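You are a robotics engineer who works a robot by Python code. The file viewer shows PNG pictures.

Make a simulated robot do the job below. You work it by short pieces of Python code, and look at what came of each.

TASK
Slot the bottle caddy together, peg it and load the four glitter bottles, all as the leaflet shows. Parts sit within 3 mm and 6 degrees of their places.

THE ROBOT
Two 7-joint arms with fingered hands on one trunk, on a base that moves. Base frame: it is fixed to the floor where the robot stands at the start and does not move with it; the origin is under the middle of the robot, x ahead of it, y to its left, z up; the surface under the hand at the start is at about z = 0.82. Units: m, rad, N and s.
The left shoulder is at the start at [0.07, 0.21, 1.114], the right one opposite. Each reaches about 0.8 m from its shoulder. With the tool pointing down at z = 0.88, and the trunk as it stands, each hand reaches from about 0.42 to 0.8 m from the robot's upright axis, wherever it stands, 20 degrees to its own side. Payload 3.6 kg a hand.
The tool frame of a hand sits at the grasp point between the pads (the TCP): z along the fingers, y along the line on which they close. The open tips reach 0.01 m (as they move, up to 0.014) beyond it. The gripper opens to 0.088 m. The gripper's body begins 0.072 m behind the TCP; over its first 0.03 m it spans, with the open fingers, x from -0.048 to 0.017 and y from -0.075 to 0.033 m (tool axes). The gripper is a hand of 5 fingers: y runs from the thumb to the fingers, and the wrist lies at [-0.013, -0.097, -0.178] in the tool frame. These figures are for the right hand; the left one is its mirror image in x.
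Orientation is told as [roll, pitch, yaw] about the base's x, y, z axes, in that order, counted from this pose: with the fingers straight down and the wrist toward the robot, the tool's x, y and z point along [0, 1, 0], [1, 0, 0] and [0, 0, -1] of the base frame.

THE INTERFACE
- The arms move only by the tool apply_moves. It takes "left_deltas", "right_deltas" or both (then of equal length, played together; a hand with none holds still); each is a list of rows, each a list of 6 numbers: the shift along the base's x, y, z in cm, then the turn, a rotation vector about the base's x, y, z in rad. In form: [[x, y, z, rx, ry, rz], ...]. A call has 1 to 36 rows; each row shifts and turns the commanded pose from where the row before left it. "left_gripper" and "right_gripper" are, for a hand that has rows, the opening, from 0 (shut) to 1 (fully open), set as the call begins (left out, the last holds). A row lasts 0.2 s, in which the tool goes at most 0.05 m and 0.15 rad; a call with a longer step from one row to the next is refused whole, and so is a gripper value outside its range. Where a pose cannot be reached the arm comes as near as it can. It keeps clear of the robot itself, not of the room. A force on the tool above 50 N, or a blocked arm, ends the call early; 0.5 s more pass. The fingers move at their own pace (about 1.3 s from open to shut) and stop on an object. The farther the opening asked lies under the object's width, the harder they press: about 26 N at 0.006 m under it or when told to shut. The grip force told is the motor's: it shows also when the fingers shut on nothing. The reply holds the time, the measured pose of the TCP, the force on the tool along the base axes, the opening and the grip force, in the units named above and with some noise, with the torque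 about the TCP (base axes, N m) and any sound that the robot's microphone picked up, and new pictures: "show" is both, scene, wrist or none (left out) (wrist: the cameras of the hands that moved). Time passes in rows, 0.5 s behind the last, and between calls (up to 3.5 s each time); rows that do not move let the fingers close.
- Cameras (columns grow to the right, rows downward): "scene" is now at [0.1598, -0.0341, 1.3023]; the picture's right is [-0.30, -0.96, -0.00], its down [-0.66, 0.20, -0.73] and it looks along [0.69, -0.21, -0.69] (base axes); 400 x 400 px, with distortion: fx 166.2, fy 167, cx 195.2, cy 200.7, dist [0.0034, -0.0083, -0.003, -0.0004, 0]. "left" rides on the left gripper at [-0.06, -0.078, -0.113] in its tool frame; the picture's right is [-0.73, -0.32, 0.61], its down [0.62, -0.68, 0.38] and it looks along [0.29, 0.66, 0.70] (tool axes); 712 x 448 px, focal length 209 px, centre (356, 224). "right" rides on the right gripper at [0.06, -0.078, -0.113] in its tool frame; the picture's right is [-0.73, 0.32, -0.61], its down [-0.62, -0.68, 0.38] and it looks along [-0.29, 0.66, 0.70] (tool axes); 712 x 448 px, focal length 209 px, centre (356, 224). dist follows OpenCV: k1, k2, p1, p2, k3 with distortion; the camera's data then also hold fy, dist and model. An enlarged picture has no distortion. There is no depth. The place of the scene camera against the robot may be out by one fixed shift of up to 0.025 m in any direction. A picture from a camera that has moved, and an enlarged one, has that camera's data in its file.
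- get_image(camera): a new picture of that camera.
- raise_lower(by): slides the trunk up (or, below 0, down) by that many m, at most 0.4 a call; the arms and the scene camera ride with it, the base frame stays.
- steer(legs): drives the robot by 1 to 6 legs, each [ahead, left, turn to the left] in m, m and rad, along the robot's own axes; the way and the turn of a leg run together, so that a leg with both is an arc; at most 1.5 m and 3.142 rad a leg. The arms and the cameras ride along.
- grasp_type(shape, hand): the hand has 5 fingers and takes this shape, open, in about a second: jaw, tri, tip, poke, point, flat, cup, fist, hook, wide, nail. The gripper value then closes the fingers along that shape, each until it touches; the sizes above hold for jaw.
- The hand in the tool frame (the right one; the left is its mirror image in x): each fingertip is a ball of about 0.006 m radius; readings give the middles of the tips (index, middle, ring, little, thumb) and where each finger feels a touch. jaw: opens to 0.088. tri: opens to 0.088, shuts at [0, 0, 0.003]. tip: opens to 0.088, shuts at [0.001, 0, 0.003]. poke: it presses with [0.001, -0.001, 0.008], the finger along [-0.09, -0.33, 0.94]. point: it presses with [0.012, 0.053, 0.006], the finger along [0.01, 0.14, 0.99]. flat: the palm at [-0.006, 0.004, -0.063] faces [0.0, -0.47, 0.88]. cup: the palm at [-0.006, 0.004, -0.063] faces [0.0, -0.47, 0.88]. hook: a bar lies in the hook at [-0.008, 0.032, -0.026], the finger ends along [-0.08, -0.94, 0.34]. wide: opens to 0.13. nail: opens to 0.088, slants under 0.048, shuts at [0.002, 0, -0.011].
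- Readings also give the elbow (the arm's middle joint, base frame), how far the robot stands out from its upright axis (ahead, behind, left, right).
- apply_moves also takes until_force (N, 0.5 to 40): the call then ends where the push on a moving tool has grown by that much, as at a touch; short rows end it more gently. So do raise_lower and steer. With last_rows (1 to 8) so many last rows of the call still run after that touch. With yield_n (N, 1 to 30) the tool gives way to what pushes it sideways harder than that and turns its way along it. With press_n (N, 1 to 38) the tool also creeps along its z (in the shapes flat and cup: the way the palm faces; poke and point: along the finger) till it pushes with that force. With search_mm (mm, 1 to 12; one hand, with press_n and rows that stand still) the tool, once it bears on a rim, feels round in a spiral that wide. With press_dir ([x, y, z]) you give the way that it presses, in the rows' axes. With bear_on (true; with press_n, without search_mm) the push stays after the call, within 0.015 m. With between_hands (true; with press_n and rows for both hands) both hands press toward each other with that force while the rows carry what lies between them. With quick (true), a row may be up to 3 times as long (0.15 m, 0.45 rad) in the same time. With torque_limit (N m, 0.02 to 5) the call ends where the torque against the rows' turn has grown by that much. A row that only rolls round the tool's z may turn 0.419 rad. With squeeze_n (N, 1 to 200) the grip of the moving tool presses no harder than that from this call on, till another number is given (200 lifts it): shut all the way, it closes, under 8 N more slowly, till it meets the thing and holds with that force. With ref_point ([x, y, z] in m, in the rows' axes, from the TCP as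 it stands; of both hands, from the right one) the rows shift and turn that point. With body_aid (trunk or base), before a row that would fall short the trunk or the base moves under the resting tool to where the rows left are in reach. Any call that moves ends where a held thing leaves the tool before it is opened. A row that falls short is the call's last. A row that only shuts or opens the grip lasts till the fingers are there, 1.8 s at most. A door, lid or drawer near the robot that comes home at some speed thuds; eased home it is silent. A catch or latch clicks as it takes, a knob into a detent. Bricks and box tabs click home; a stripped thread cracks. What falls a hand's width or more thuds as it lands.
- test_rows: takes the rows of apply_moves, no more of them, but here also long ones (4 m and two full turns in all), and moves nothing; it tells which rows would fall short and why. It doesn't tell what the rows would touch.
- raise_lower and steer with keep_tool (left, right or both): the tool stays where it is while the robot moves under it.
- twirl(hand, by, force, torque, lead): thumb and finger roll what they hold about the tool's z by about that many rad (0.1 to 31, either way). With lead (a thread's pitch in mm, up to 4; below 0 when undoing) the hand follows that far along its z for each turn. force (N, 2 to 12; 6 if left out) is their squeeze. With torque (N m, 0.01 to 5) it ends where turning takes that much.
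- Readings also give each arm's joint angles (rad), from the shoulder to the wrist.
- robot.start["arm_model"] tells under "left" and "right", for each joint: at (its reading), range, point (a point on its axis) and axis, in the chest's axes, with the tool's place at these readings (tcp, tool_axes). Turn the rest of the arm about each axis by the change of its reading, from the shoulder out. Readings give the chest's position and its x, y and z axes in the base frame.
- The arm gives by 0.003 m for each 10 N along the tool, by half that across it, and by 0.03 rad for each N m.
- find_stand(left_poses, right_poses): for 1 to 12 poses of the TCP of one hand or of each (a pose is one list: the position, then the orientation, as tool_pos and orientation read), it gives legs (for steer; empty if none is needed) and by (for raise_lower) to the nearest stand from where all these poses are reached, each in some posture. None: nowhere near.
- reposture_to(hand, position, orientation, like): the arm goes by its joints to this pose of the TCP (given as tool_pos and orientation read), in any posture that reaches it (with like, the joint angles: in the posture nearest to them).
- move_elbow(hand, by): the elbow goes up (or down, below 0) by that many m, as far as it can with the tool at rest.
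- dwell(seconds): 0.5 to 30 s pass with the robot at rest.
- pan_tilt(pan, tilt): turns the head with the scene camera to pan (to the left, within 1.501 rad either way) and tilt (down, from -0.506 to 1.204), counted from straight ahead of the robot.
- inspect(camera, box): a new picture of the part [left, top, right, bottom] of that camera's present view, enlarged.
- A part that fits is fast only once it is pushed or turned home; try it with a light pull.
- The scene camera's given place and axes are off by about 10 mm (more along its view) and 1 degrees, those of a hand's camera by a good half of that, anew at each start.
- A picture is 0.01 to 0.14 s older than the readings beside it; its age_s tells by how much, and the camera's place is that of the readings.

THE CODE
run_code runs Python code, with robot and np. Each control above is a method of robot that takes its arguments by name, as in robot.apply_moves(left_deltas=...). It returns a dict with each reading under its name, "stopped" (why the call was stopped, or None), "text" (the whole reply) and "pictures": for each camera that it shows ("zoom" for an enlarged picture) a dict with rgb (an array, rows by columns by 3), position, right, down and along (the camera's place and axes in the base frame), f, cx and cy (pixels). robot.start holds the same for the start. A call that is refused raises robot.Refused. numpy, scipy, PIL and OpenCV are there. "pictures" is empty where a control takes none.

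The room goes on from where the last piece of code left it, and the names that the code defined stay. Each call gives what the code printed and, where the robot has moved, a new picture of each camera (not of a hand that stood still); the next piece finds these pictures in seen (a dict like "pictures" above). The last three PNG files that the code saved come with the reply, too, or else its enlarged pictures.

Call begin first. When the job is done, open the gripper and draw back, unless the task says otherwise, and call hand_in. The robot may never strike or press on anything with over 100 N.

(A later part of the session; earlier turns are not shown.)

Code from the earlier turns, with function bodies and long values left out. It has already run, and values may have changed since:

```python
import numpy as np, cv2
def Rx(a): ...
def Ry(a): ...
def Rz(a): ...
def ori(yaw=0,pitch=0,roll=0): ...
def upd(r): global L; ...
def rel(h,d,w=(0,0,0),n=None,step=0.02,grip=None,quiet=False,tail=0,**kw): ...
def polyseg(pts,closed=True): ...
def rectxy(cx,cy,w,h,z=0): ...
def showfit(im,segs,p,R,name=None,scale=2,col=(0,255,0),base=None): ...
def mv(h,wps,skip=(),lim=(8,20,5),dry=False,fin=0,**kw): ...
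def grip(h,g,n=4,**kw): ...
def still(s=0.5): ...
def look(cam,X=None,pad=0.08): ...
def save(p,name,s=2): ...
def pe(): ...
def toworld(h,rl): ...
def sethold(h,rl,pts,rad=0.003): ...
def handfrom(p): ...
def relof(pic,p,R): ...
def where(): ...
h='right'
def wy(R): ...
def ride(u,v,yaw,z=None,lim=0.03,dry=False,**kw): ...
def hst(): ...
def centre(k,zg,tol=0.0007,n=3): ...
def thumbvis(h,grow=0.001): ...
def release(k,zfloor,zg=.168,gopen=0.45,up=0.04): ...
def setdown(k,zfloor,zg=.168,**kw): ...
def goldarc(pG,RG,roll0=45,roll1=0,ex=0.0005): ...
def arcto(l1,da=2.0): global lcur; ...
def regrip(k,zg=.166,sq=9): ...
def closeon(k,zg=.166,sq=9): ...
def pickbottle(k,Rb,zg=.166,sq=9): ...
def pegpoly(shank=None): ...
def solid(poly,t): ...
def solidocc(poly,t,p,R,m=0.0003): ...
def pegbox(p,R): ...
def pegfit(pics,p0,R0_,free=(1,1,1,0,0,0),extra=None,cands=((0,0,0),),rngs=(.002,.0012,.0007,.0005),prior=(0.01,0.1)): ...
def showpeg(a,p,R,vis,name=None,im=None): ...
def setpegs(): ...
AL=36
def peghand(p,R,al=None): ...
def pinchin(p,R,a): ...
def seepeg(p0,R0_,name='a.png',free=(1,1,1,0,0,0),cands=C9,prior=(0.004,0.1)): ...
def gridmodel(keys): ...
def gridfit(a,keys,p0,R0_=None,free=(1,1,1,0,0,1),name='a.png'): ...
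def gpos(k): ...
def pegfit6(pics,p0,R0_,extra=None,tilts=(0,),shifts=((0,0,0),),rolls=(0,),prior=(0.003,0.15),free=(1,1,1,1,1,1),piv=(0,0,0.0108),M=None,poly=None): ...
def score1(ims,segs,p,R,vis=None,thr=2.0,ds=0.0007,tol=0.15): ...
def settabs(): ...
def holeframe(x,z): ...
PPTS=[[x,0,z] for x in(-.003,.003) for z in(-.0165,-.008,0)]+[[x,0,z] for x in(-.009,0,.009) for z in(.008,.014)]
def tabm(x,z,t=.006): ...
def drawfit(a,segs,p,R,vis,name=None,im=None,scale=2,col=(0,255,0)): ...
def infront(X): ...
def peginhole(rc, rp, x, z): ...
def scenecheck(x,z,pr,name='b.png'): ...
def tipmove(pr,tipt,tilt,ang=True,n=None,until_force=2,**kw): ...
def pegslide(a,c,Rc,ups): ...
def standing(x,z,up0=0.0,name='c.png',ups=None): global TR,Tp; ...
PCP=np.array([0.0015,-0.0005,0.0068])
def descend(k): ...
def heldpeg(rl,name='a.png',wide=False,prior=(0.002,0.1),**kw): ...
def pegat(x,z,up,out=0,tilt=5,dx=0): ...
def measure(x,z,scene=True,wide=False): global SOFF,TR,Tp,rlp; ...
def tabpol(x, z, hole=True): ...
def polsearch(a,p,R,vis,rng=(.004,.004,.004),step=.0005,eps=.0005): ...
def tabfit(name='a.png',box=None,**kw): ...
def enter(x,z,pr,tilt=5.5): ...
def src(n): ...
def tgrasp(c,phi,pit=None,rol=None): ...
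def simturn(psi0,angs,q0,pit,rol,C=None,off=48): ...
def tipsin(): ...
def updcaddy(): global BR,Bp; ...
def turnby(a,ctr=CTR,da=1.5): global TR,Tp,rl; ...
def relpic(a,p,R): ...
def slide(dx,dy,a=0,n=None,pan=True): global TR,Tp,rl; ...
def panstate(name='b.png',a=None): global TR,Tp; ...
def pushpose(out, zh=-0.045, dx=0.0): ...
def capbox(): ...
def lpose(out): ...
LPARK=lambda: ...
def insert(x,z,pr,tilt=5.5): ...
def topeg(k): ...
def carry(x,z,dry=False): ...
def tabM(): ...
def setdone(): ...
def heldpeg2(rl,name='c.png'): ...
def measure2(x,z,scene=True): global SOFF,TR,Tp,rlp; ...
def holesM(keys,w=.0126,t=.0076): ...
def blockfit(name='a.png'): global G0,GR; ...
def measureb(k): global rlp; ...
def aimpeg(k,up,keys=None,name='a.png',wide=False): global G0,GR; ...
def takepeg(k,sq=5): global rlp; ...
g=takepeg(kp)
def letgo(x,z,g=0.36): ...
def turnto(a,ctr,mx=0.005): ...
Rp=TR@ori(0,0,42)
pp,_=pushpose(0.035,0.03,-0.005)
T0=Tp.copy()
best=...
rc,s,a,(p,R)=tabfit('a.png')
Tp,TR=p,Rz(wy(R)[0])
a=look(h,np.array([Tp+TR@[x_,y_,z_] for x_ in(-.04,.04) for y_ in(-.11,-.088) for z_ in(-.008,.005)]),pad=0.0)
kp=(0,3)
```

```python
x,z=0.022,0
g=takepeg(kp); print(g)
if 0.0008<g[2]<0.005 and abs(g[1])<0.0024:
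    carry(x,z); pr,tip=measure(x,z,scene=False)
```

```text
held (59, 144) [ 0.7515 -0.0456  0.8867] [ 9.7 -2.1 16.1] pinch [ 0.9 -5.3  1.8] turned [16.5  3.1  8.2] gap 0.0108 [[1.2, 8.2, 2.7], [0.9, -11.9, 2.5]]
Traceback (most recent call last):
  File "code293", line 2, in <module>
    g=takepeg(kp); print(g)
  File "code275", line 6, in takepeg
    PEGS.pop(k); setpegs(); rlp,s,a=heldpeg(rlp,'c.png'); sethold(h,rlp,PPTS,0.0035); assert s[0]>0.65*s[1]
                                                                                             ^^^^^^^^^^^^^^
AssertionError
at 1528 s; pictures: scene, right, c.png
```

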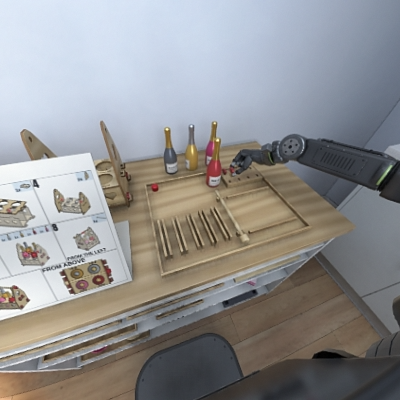

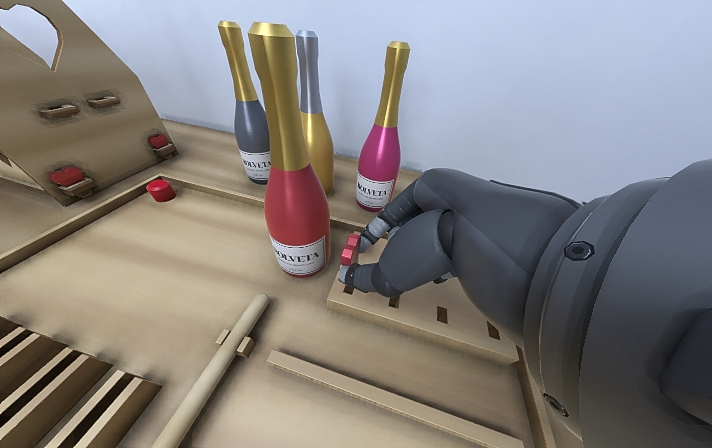

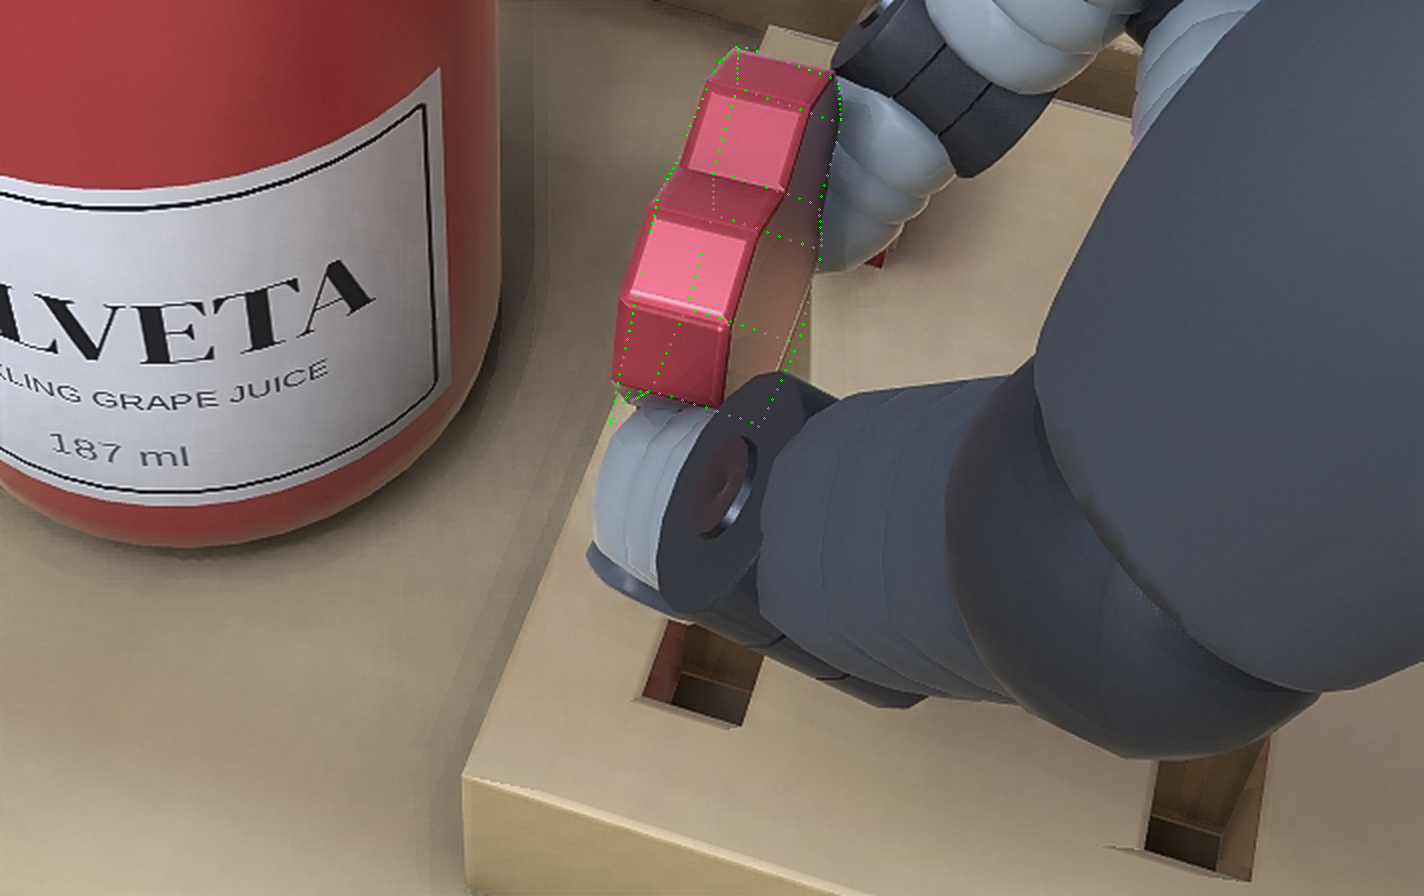

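```python
def heldmulti(name='c.png'):
    Rl=(ori(0,0,AL)@Rx(-4.6)).T
    a=look(h,pegbox(*toworld(h,(PCP-Rl@[0,0,0.004],Rl))),pad=0.0); hp_,hR_=handfrom(a); ex=thumbvis(h,grow=0.0003); res=[]
    for dy in(-.001,-.0022,-.003):
        for rl_,pt_ in((0,-3),(-4,-3),(-4,1),(-8,-3)):
            for dx in(-.001,.0005):
                R=hR_@Rl@Rx(rl_)@Ry(pt_); res.append(pegfit6([a],hp_+hR_@PCP-R@[dx,dy,.0015],R,extra=ex,prior=(0.002,0.1)))
        if max(r[0][0]/r[0][1] for r in res)>0.8: break
    s,p,R,vis=max(res,key=lambda r:r[0][0]/(r[0][1]+15))
    if name: showpeg(a,p,R,vis,name)
    print('  held',s,p.round(4),wy(R).round(1),'pinch',(pinchin(p,R,a)*1000).round(1),L[h+'_finger_gap']); return relof(a,p,R),s
rlp,s=heldmulti(); sethold(h,rlp,PPTS,0.0035)
g=rlp[1].T@(PCP-rlp[0]); print(g)
if s[0]>0.65*s[1] and 0.0005<g[2]<0.005 and abs(g[1])<0.0026:
    carry(x,z); pr,tip=measure2(x,z,scene=False)
```

```text
held (107, 131) [ 0.7524 -0.0491  0.8855] [ 0.1 -1.2 -4.5] pinch [ 0.8 -2.1  1.4] 0.0108
[ 0.0008 -0.0021  0.0014]
check {'hand': (31, 'red', 23), 'arm': (101, 'red'), 'held': (30, 'block'), 'margin': 0.41, 'err': 0.0002, 'q': array([ 1.56,  0.52, -1.55,  1.44,  1.29, -0.58,  1.35])} 
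t=1534.0 stop=None baseT=(0.166,0.257,-0.1) chest_z=1.0794
 right: p=[0.8227 0.2656 0.9753] ypr=[-1.  -2.2 47.9] F=[-0.2 -0.2  0.1] M=[ 0.01  0.02 -0.05] gap=0.0118 gf=5.3 el=[ 0.514 -0.088  1.073] q=[ 1.55  0.53 -1.52  1.45  1.28 -0.59  1.35]
  | right_touch: [[0.0006, 0.0076, 0.003], -, -, -, [0.0007, -0.0117, 0.0021]]
  | stops so far: 1
  arm clear (100, 'red')
check {'hand': (15, 'ER', 23), 'arm': (87, 'red'), 'held': (7, 'tab3R'), 'margin': 0.76, 'err': 0.0002, 'q': array([ 1.5 ,  0.36, -1.53,  1.19,  1.36, -0.54,  1.21])} 
t=1536.9 stop=None baseT=(0.166,0.257,-0.1) chest_z=1.0801
 right: p=[0.8545 0.2971 0.9472] ypr=[-0.9 -2.  47.3] F=[-0.8 -0.1 -0.6] M=[0.   0.02 0.  ] gap=0.0122 gf=4.6 el=[ 0.534 -0.04   1.063] q=[ 1.51  0.36 -1.55  1.2   1.36 -0.53  1.22]
  | right_touch: [[-0.0004, 0.0067, 0.0038], -, -, -, [0.0004, -0.0124, 0.0023]]
  | stops so far: 1
  arm clear (92, 'red')
  tabs (77, 117) 0.41 [0.832  0.4146 0.916 ] [ 1.1  0.  -0. ]
  held (100, 134) [0.8549 0.3041 0.9418] [ 3.2 -1.8  3.4] pinch [ 1.  -1.5  1.3] turned [-3.4 -1.5  2.3] gap 0.0121
  TIP [ -0.6 -14.4   6.8] peg ypr [ 2.1 -1.9  3.4]
at 1537 s; pictures: scene, right, a.png, c.png
```

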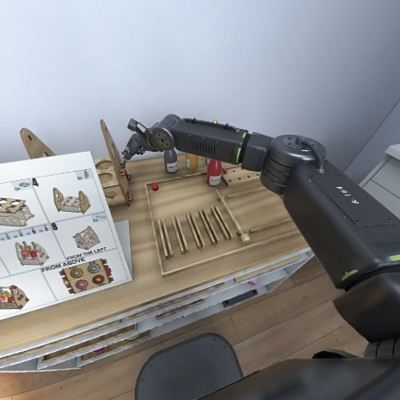

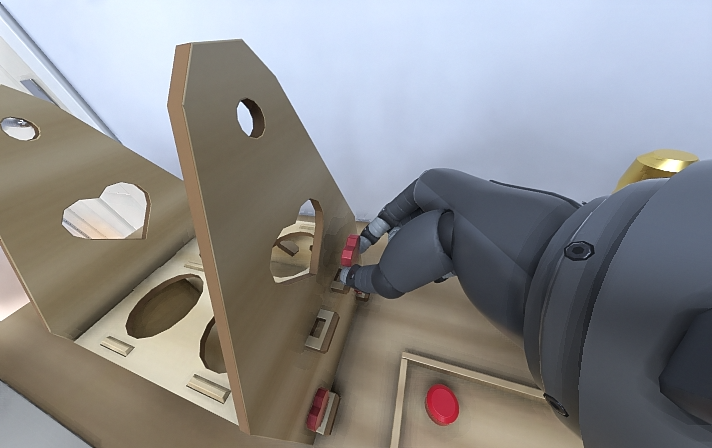

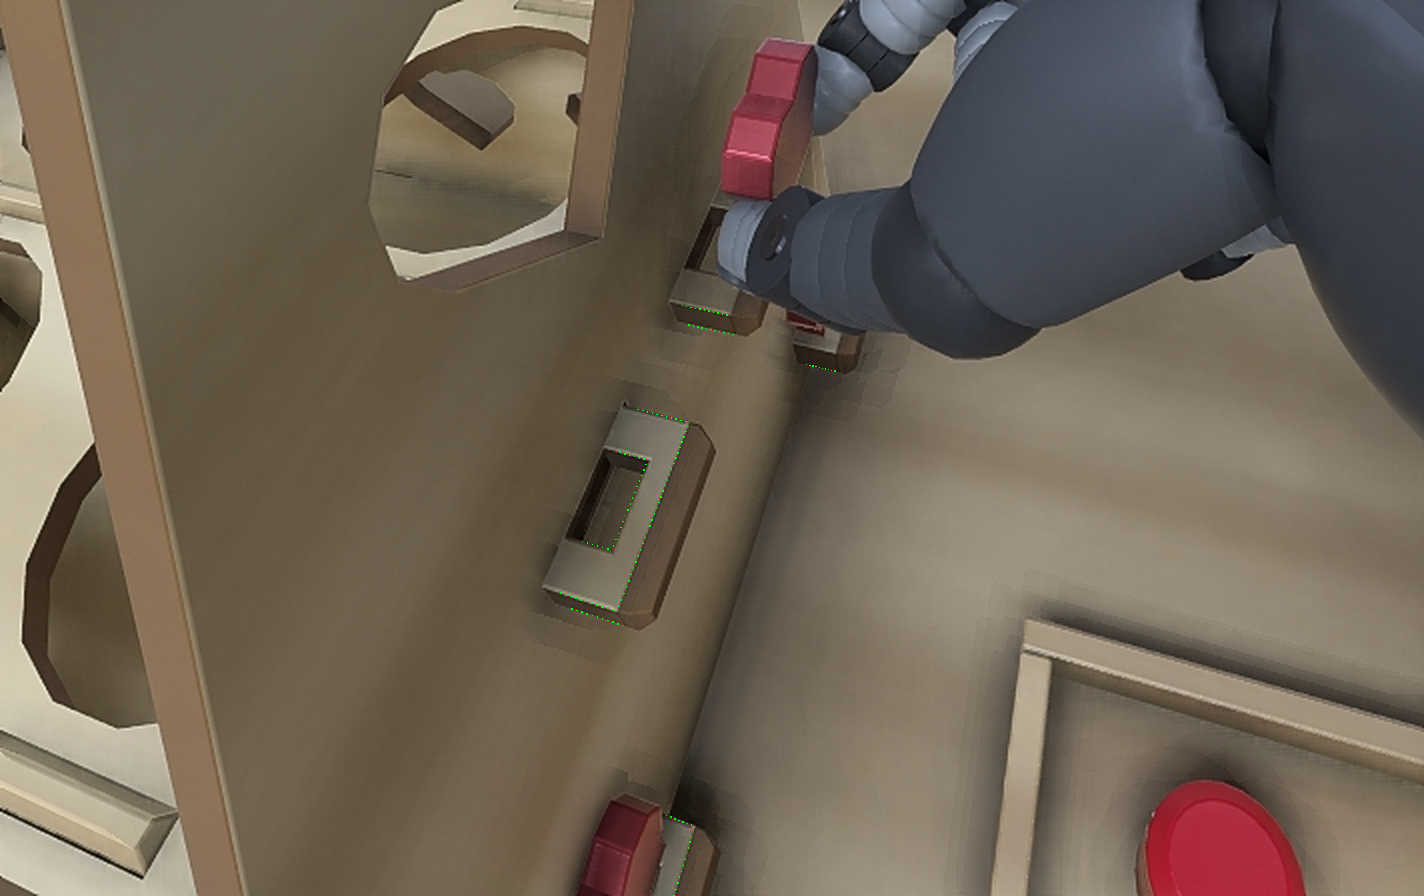

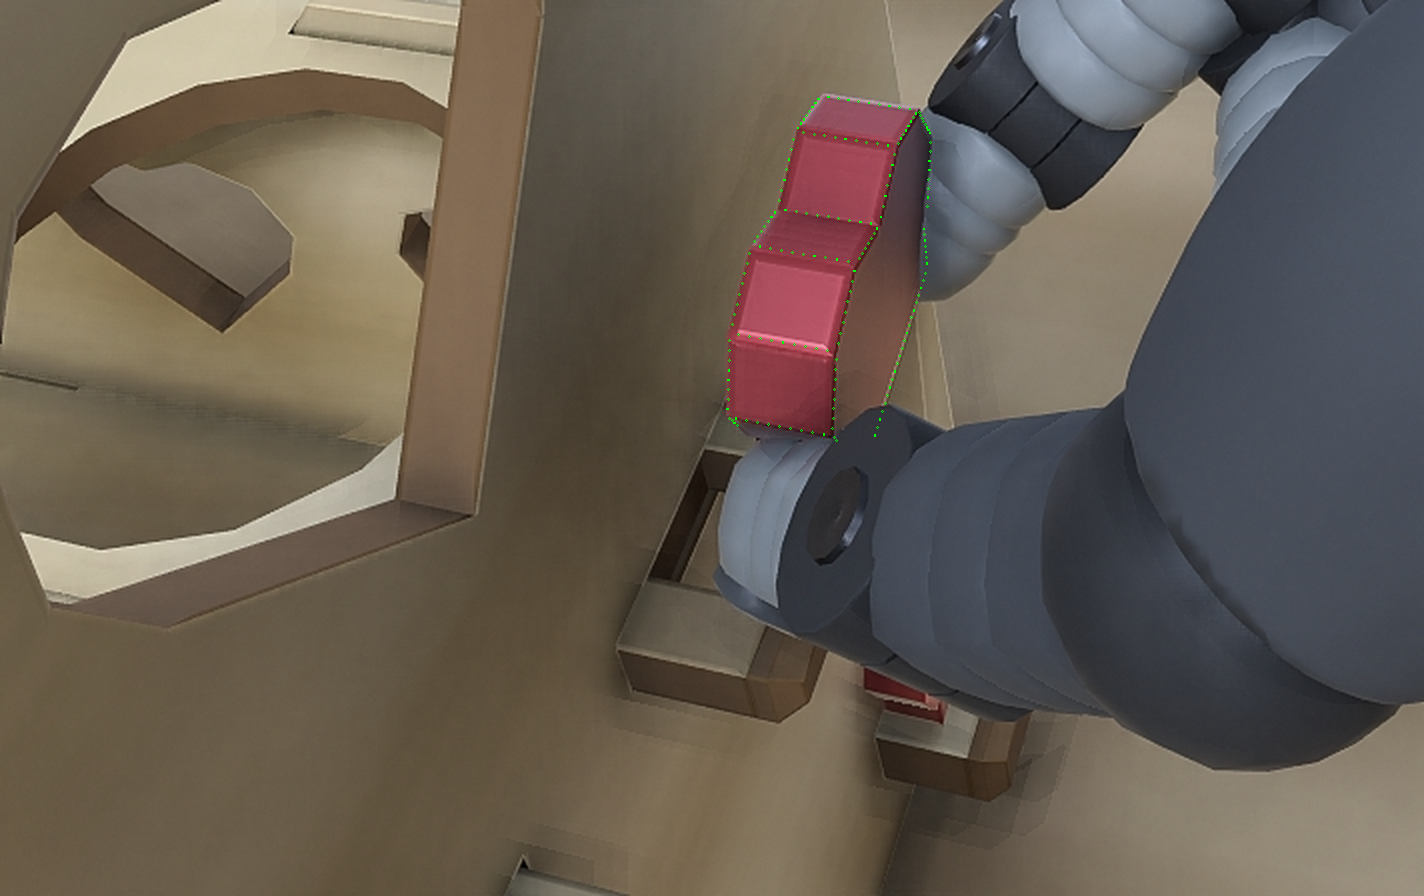

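```python
def approach(x,z,pr):
    tipmove(pr,[0,-0.0011,0.0038],6); assert not L['stopped']; pr,tip=measure2(x,z,scene=False)
    assert abs(tip[0])<0.0035 and abs(tip[1]+0.001)<0.002
    rel(h,TR@[-0.6*tip[0],-0.0003-tip[1],0.0015-tip[2]],n=2,tail=3,until_force=2.5,quiet=True); hst()
    return measure2(x,z,scene=True)
pr,tip=approach(x,z,pr)
```

```text
hand [0.8578 0.3094 0.9438] [-2.8  0.5 49.5] F [ 0.06  0.07 -0.34] 
  tabs (76, 122) 0.39 [0.8318 0.414  0.9157] [ 0.9  0.1 -0. ]
  held (93, 125) [0.8562 0.3163 0.9388] [0.3 3.3 6.3] pinch [ 1.2 -1.8  0.4] turned [ 0.5  2.5 -1.2] gap 0.0106
  TIP [-0.3 -0.8  4.2] peg ypr [-0.6  3.2  6.3]
  hand [0.8582 0.3092 0.941 ] [-2.8  0.5 49.5] F [ 0.02 -0.88  0.37] 
  tabs (69, 109) 0.39 [0.8323 0.416  0.9164] [ 1.  0. -0.]
  held (98, 135) [0.8567 0.318  0.9382] [0.4 3.8 6.3] pinch [ 1.3 -1.7  0.4] turned [0.  0.7 0.1] gap 0.0106
  TIP [-0.6 -1.   3. ] peg ypr [-0.7  3.8  6.3]
  scene (139, 170) [ 0.  -2.3 -2.3]
at 1540 s; pictures: scene, right, a.png, c.png, b.png
```

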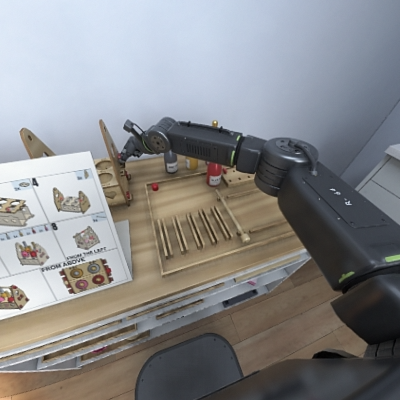

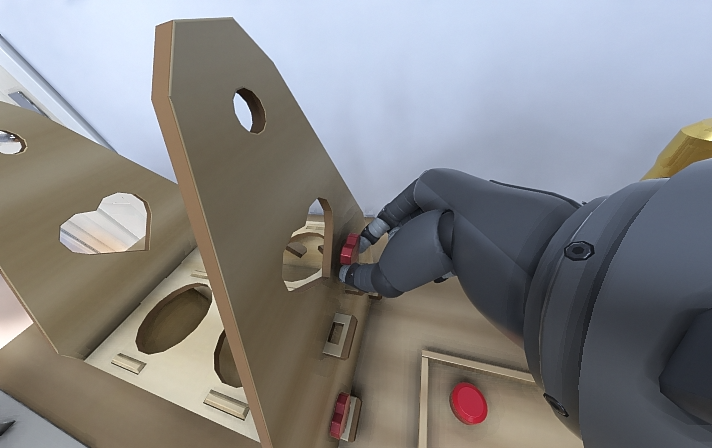

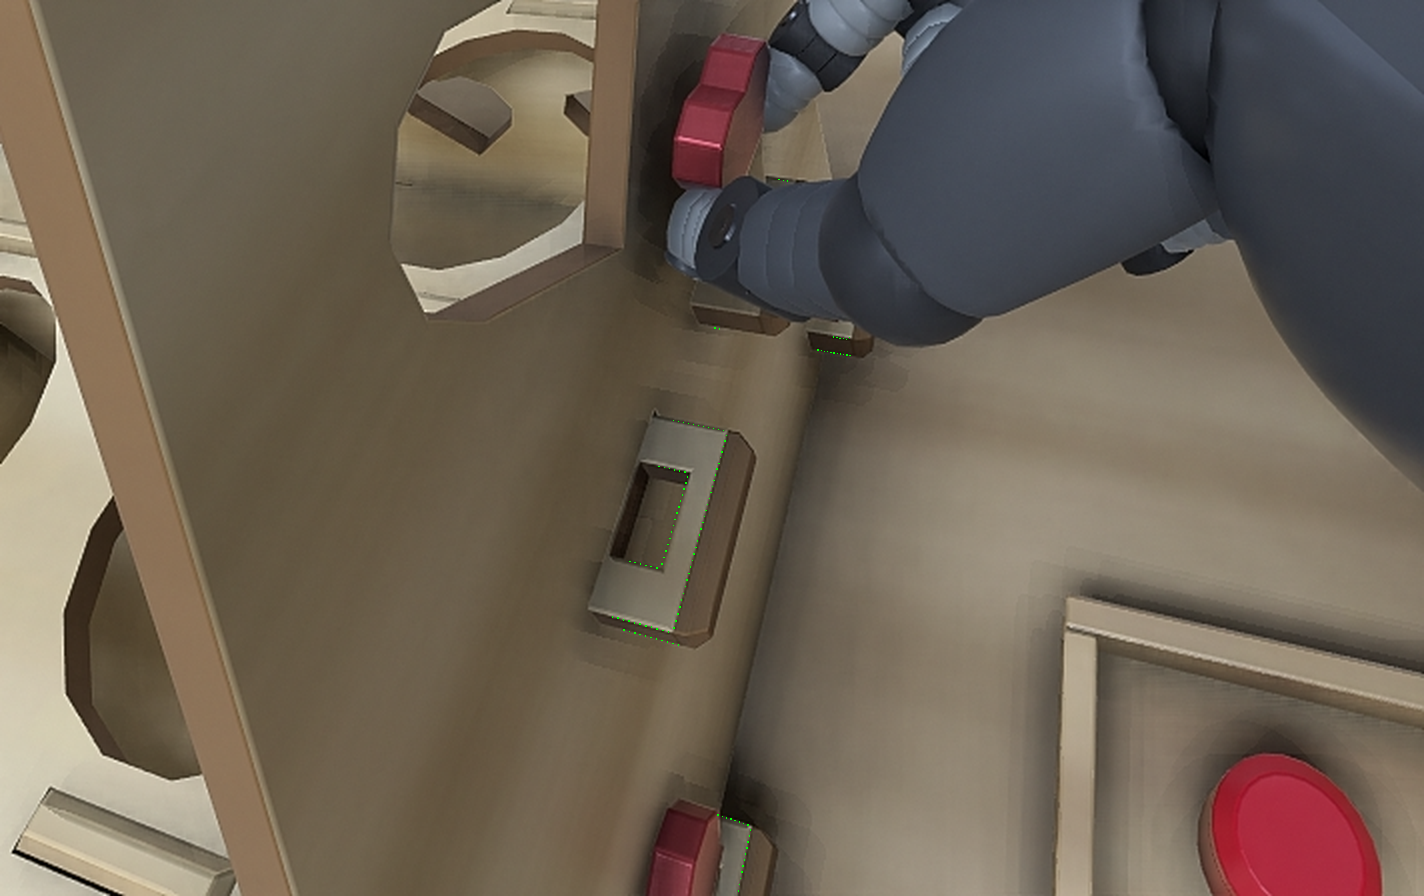

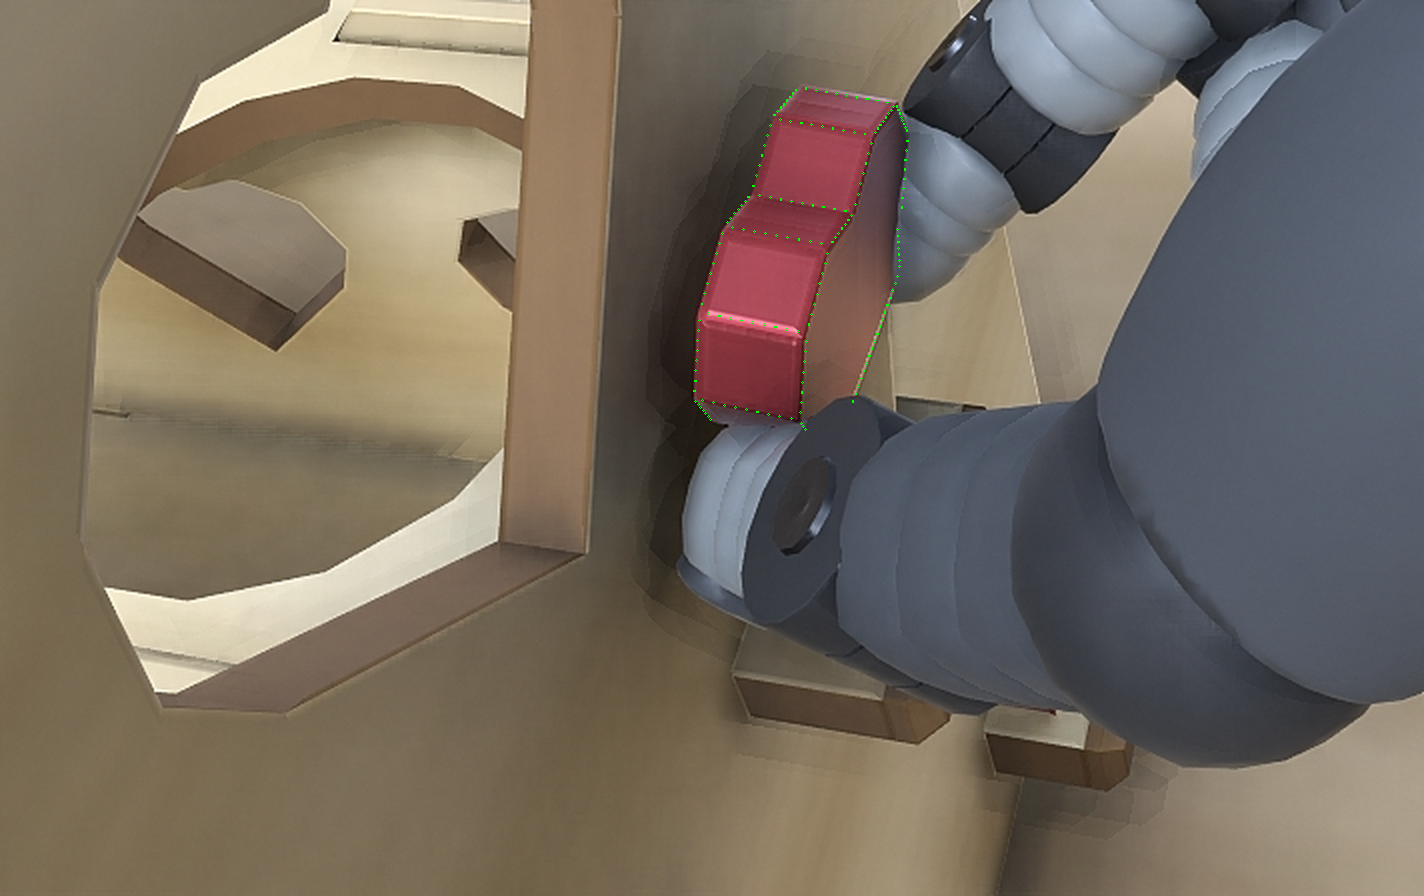

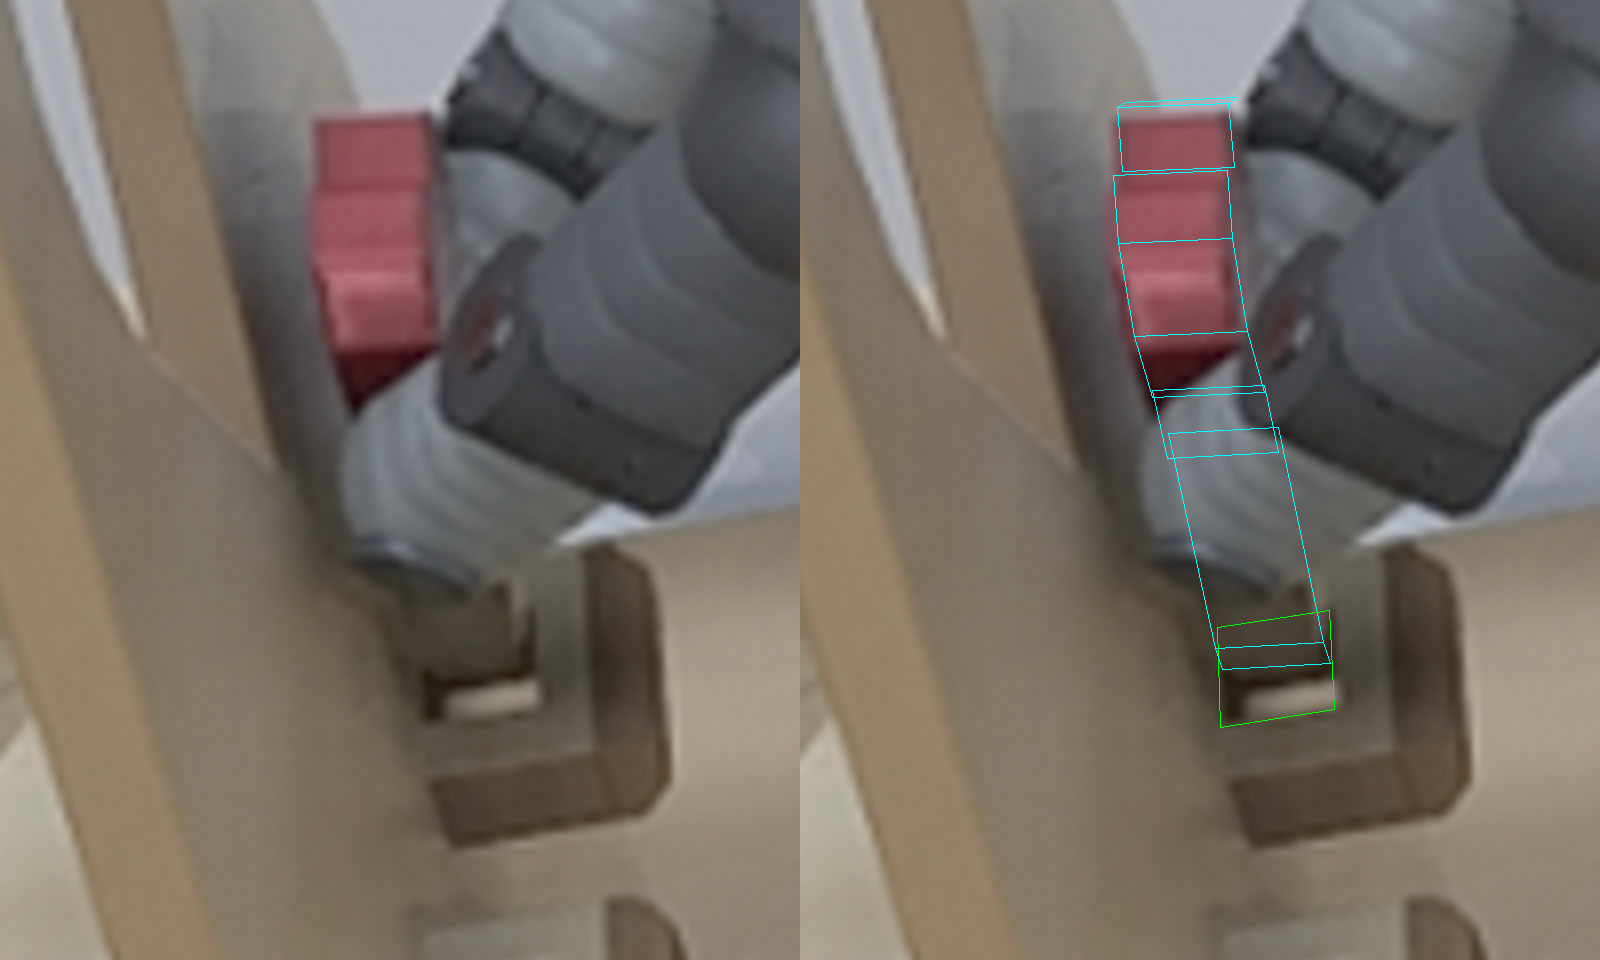

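```python
def sink(x,z,tip):
    rel(h,TR@[0.0003,0.0,-0.0035-tip[2]],n=6,tail=2,until_force=2.5,quiet=True); hst(); st=L['stopped']
    pr,tip=measure2(x,z,scene=False)
    if not st and tip[2]<-0.0015 and abs(tip[0])<0.0022 and abs(tip[1])<0.0016:
        rel(h,TR@[0,0.0004,-0.0068],n=6,tail=3,until_force=4,quiet=True); hst()
        return measure2(x,z)
    scenecheck(x,z,pr); return pr,tip
pr,tip=sink(x,z,tip)
```

```text
hand [0.8574 0.3102 0.9344] [-2.8  0.5 49.5] F [-0.33  0.08  0.19] 
  tabs (72, 110) 0.39 [0.8315 0.4155 0.9157] [ 1.5  0.2 -0.1]
  held (107, 132) [0.8561 0.3177 0.9307] [1.3 0.  7.5] pinch [ 1.1 -2.   0.5] turned [ 1.1 -3.7  1.3] gap 0.0114
  TIP [ 0.1 -0.6 -4. ] peg ypr [-0.1 -0.1  7.6]
  hand [0.8581 0.3102 0.9282] [-2.8  0.5 49.5] F [-0.06 -0.9   1.09] 
  tabs (78, 110) 0.39 [0.8313 0.4166 0.9147] [ 1.2  0.1 -0.2]
  held (105, 127) [0.8556 0.3195 0.9245] [1.  0.2 7.4] pinch [ 0.9 -2.4  0.5] turned [-0.2  0.2 -0.3] gap 0.0115
  TIP [ 0.2  0.2 -9.3] peg ypr [-0.2  0.   7.6]
  scene (97, 170) [ 0.  -2.9  0. ]
at 1544 s; pictures: scene, right, a.png, c.png, b.png
```

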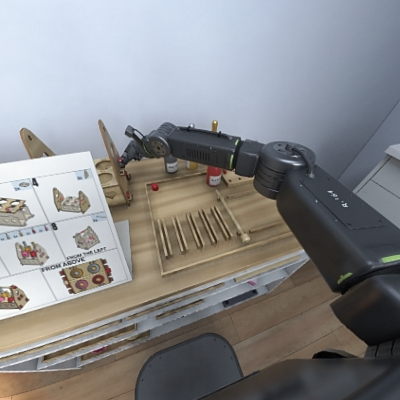

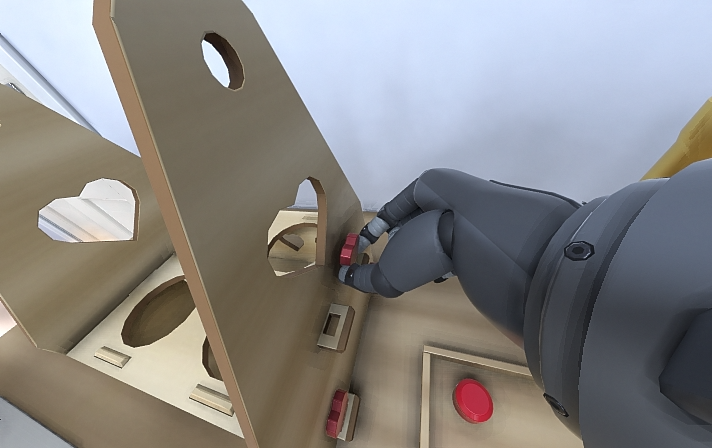

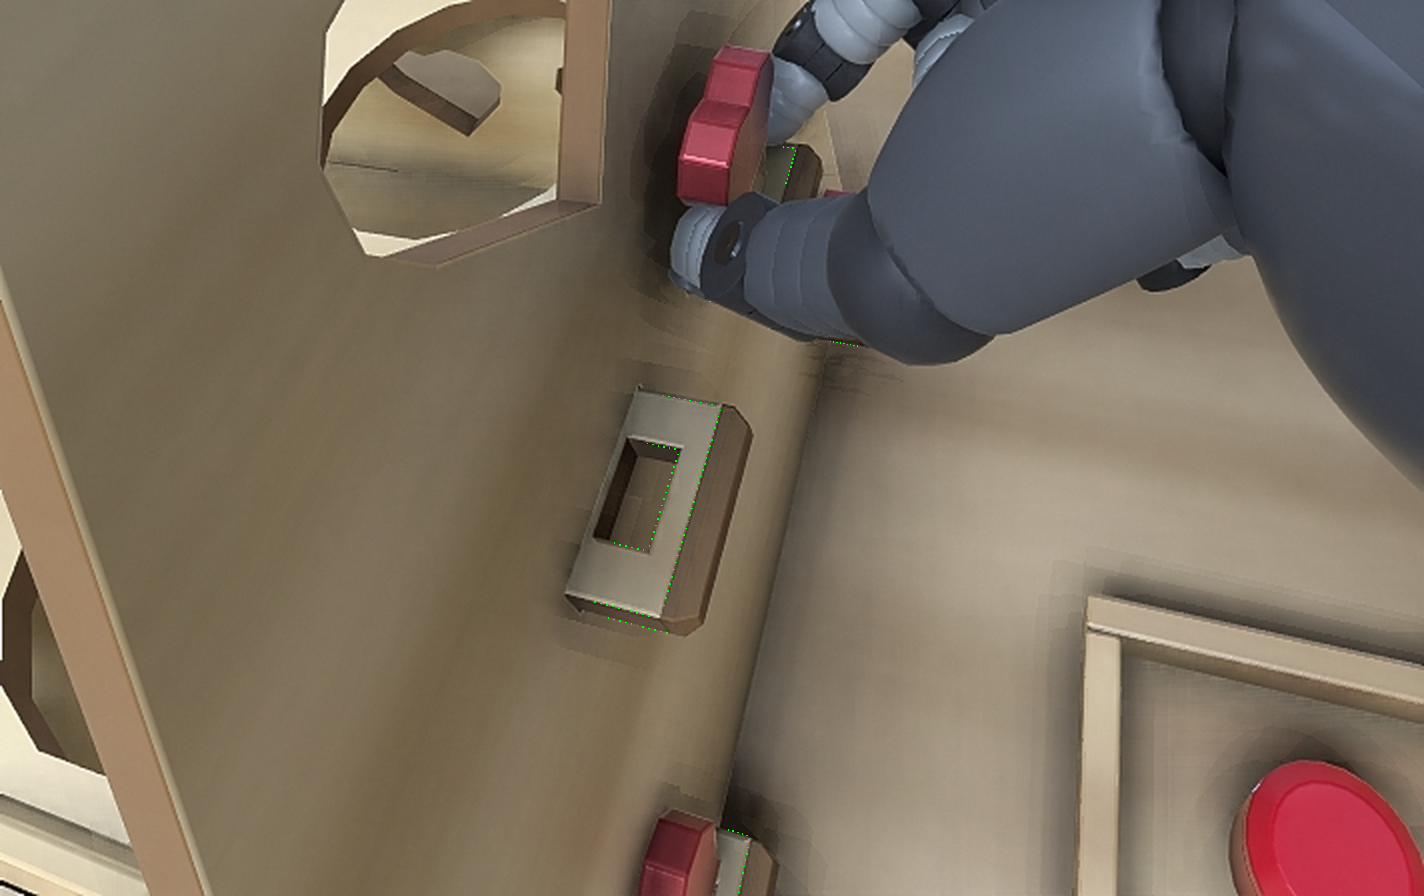

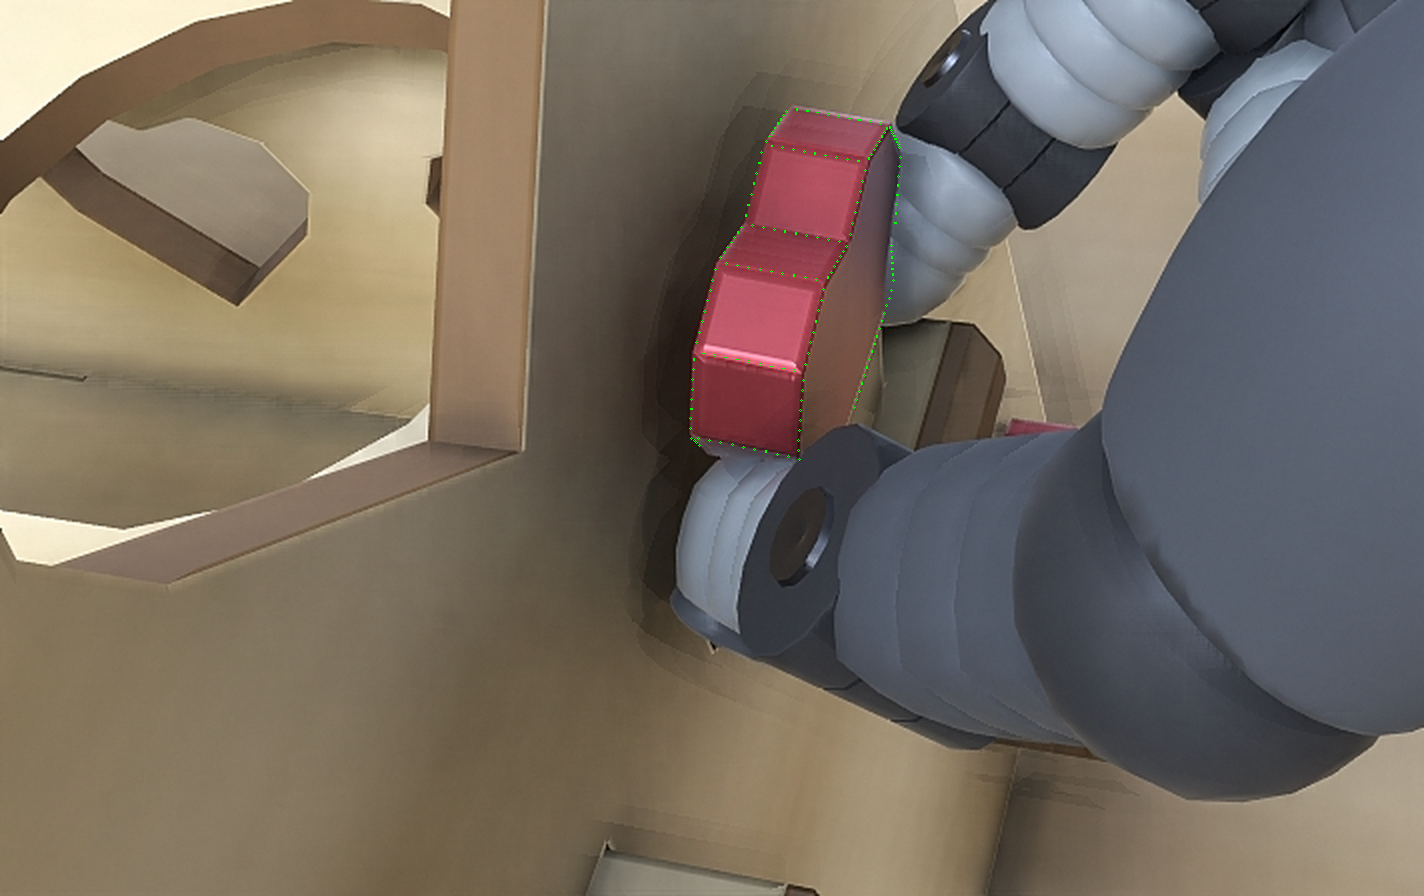

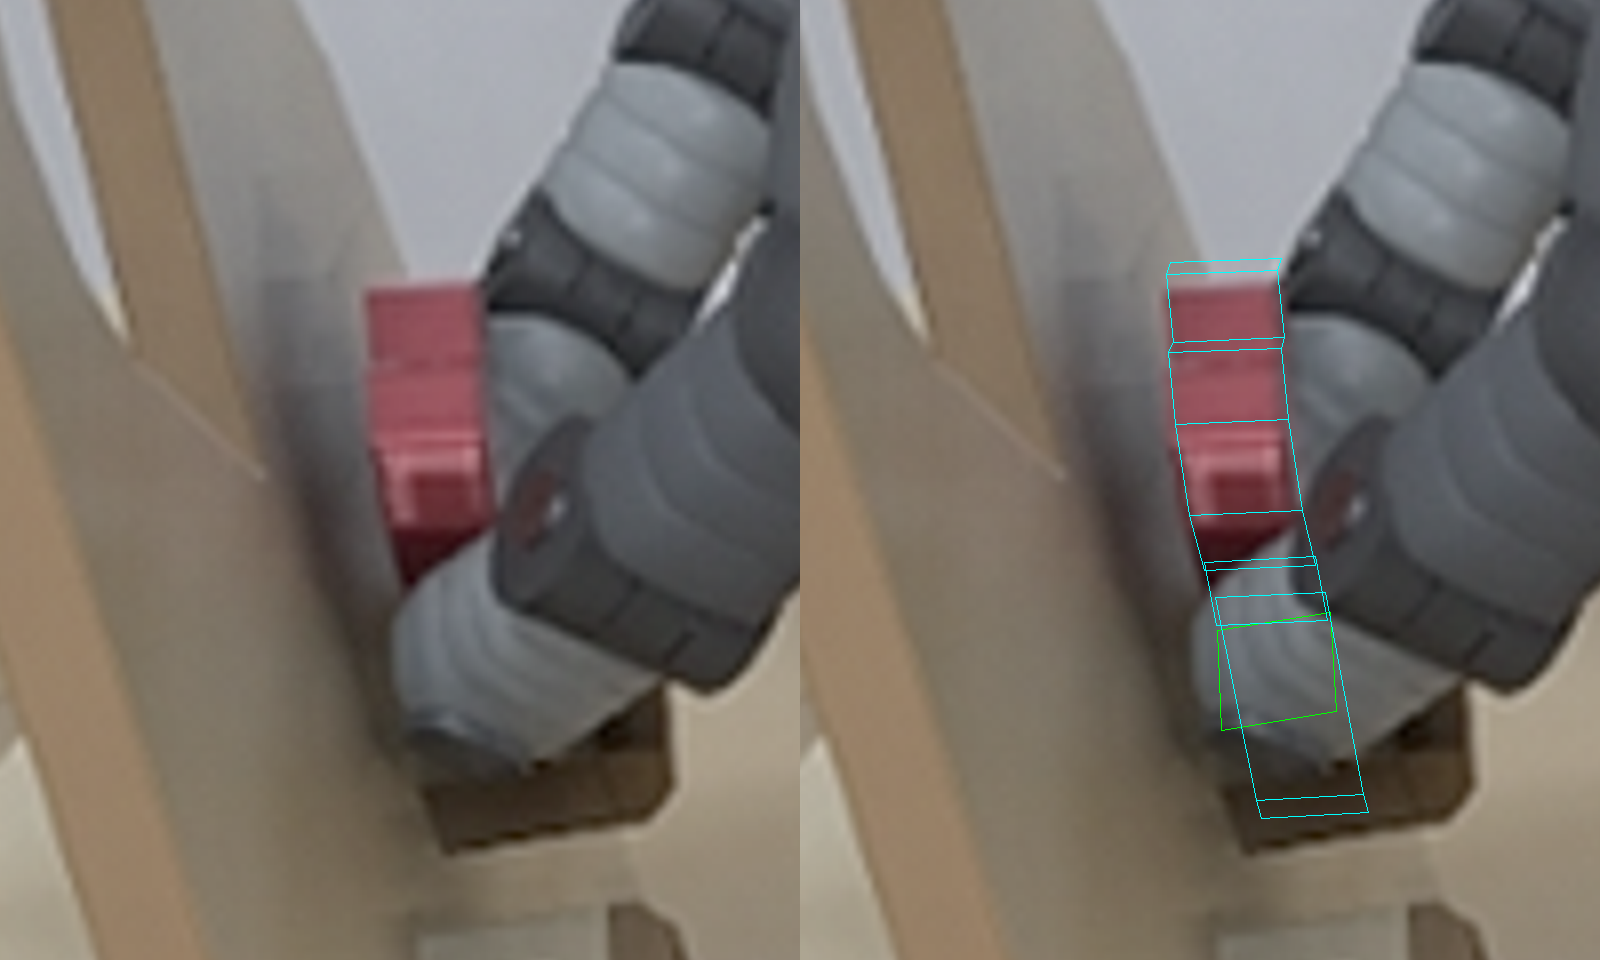

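```python
pr=letgo(x,z,0.36)
```

```text
hand [0.8579 0.3101 0.9281] [-2.6  0.3 49.6] F [-0.06 -0.95  0.08] 
  hand [0.8579 0.3012 0.9337] [-2.8  0.4 49.4] F [-0.27 -0.12 -0.4 ] 
  hand [0.8555 0.2787 0.9561] [-2.8  0.4 49.4] F [-0.32  0.14 -0.21] 
  tabs (125, 144) 0.36 [0.8313 0.4145 0.918 ] [ 1.1 -0.  -0.1]
  standing (107, 153) [ 0.1 -0.7  0.7] [-0.4 -1.2  1. ]
  scene (69, 85) [ 0.  -0.6 -3.4]
at 1550 s; pictures: scene, right, a.png, c.png, b.png
```

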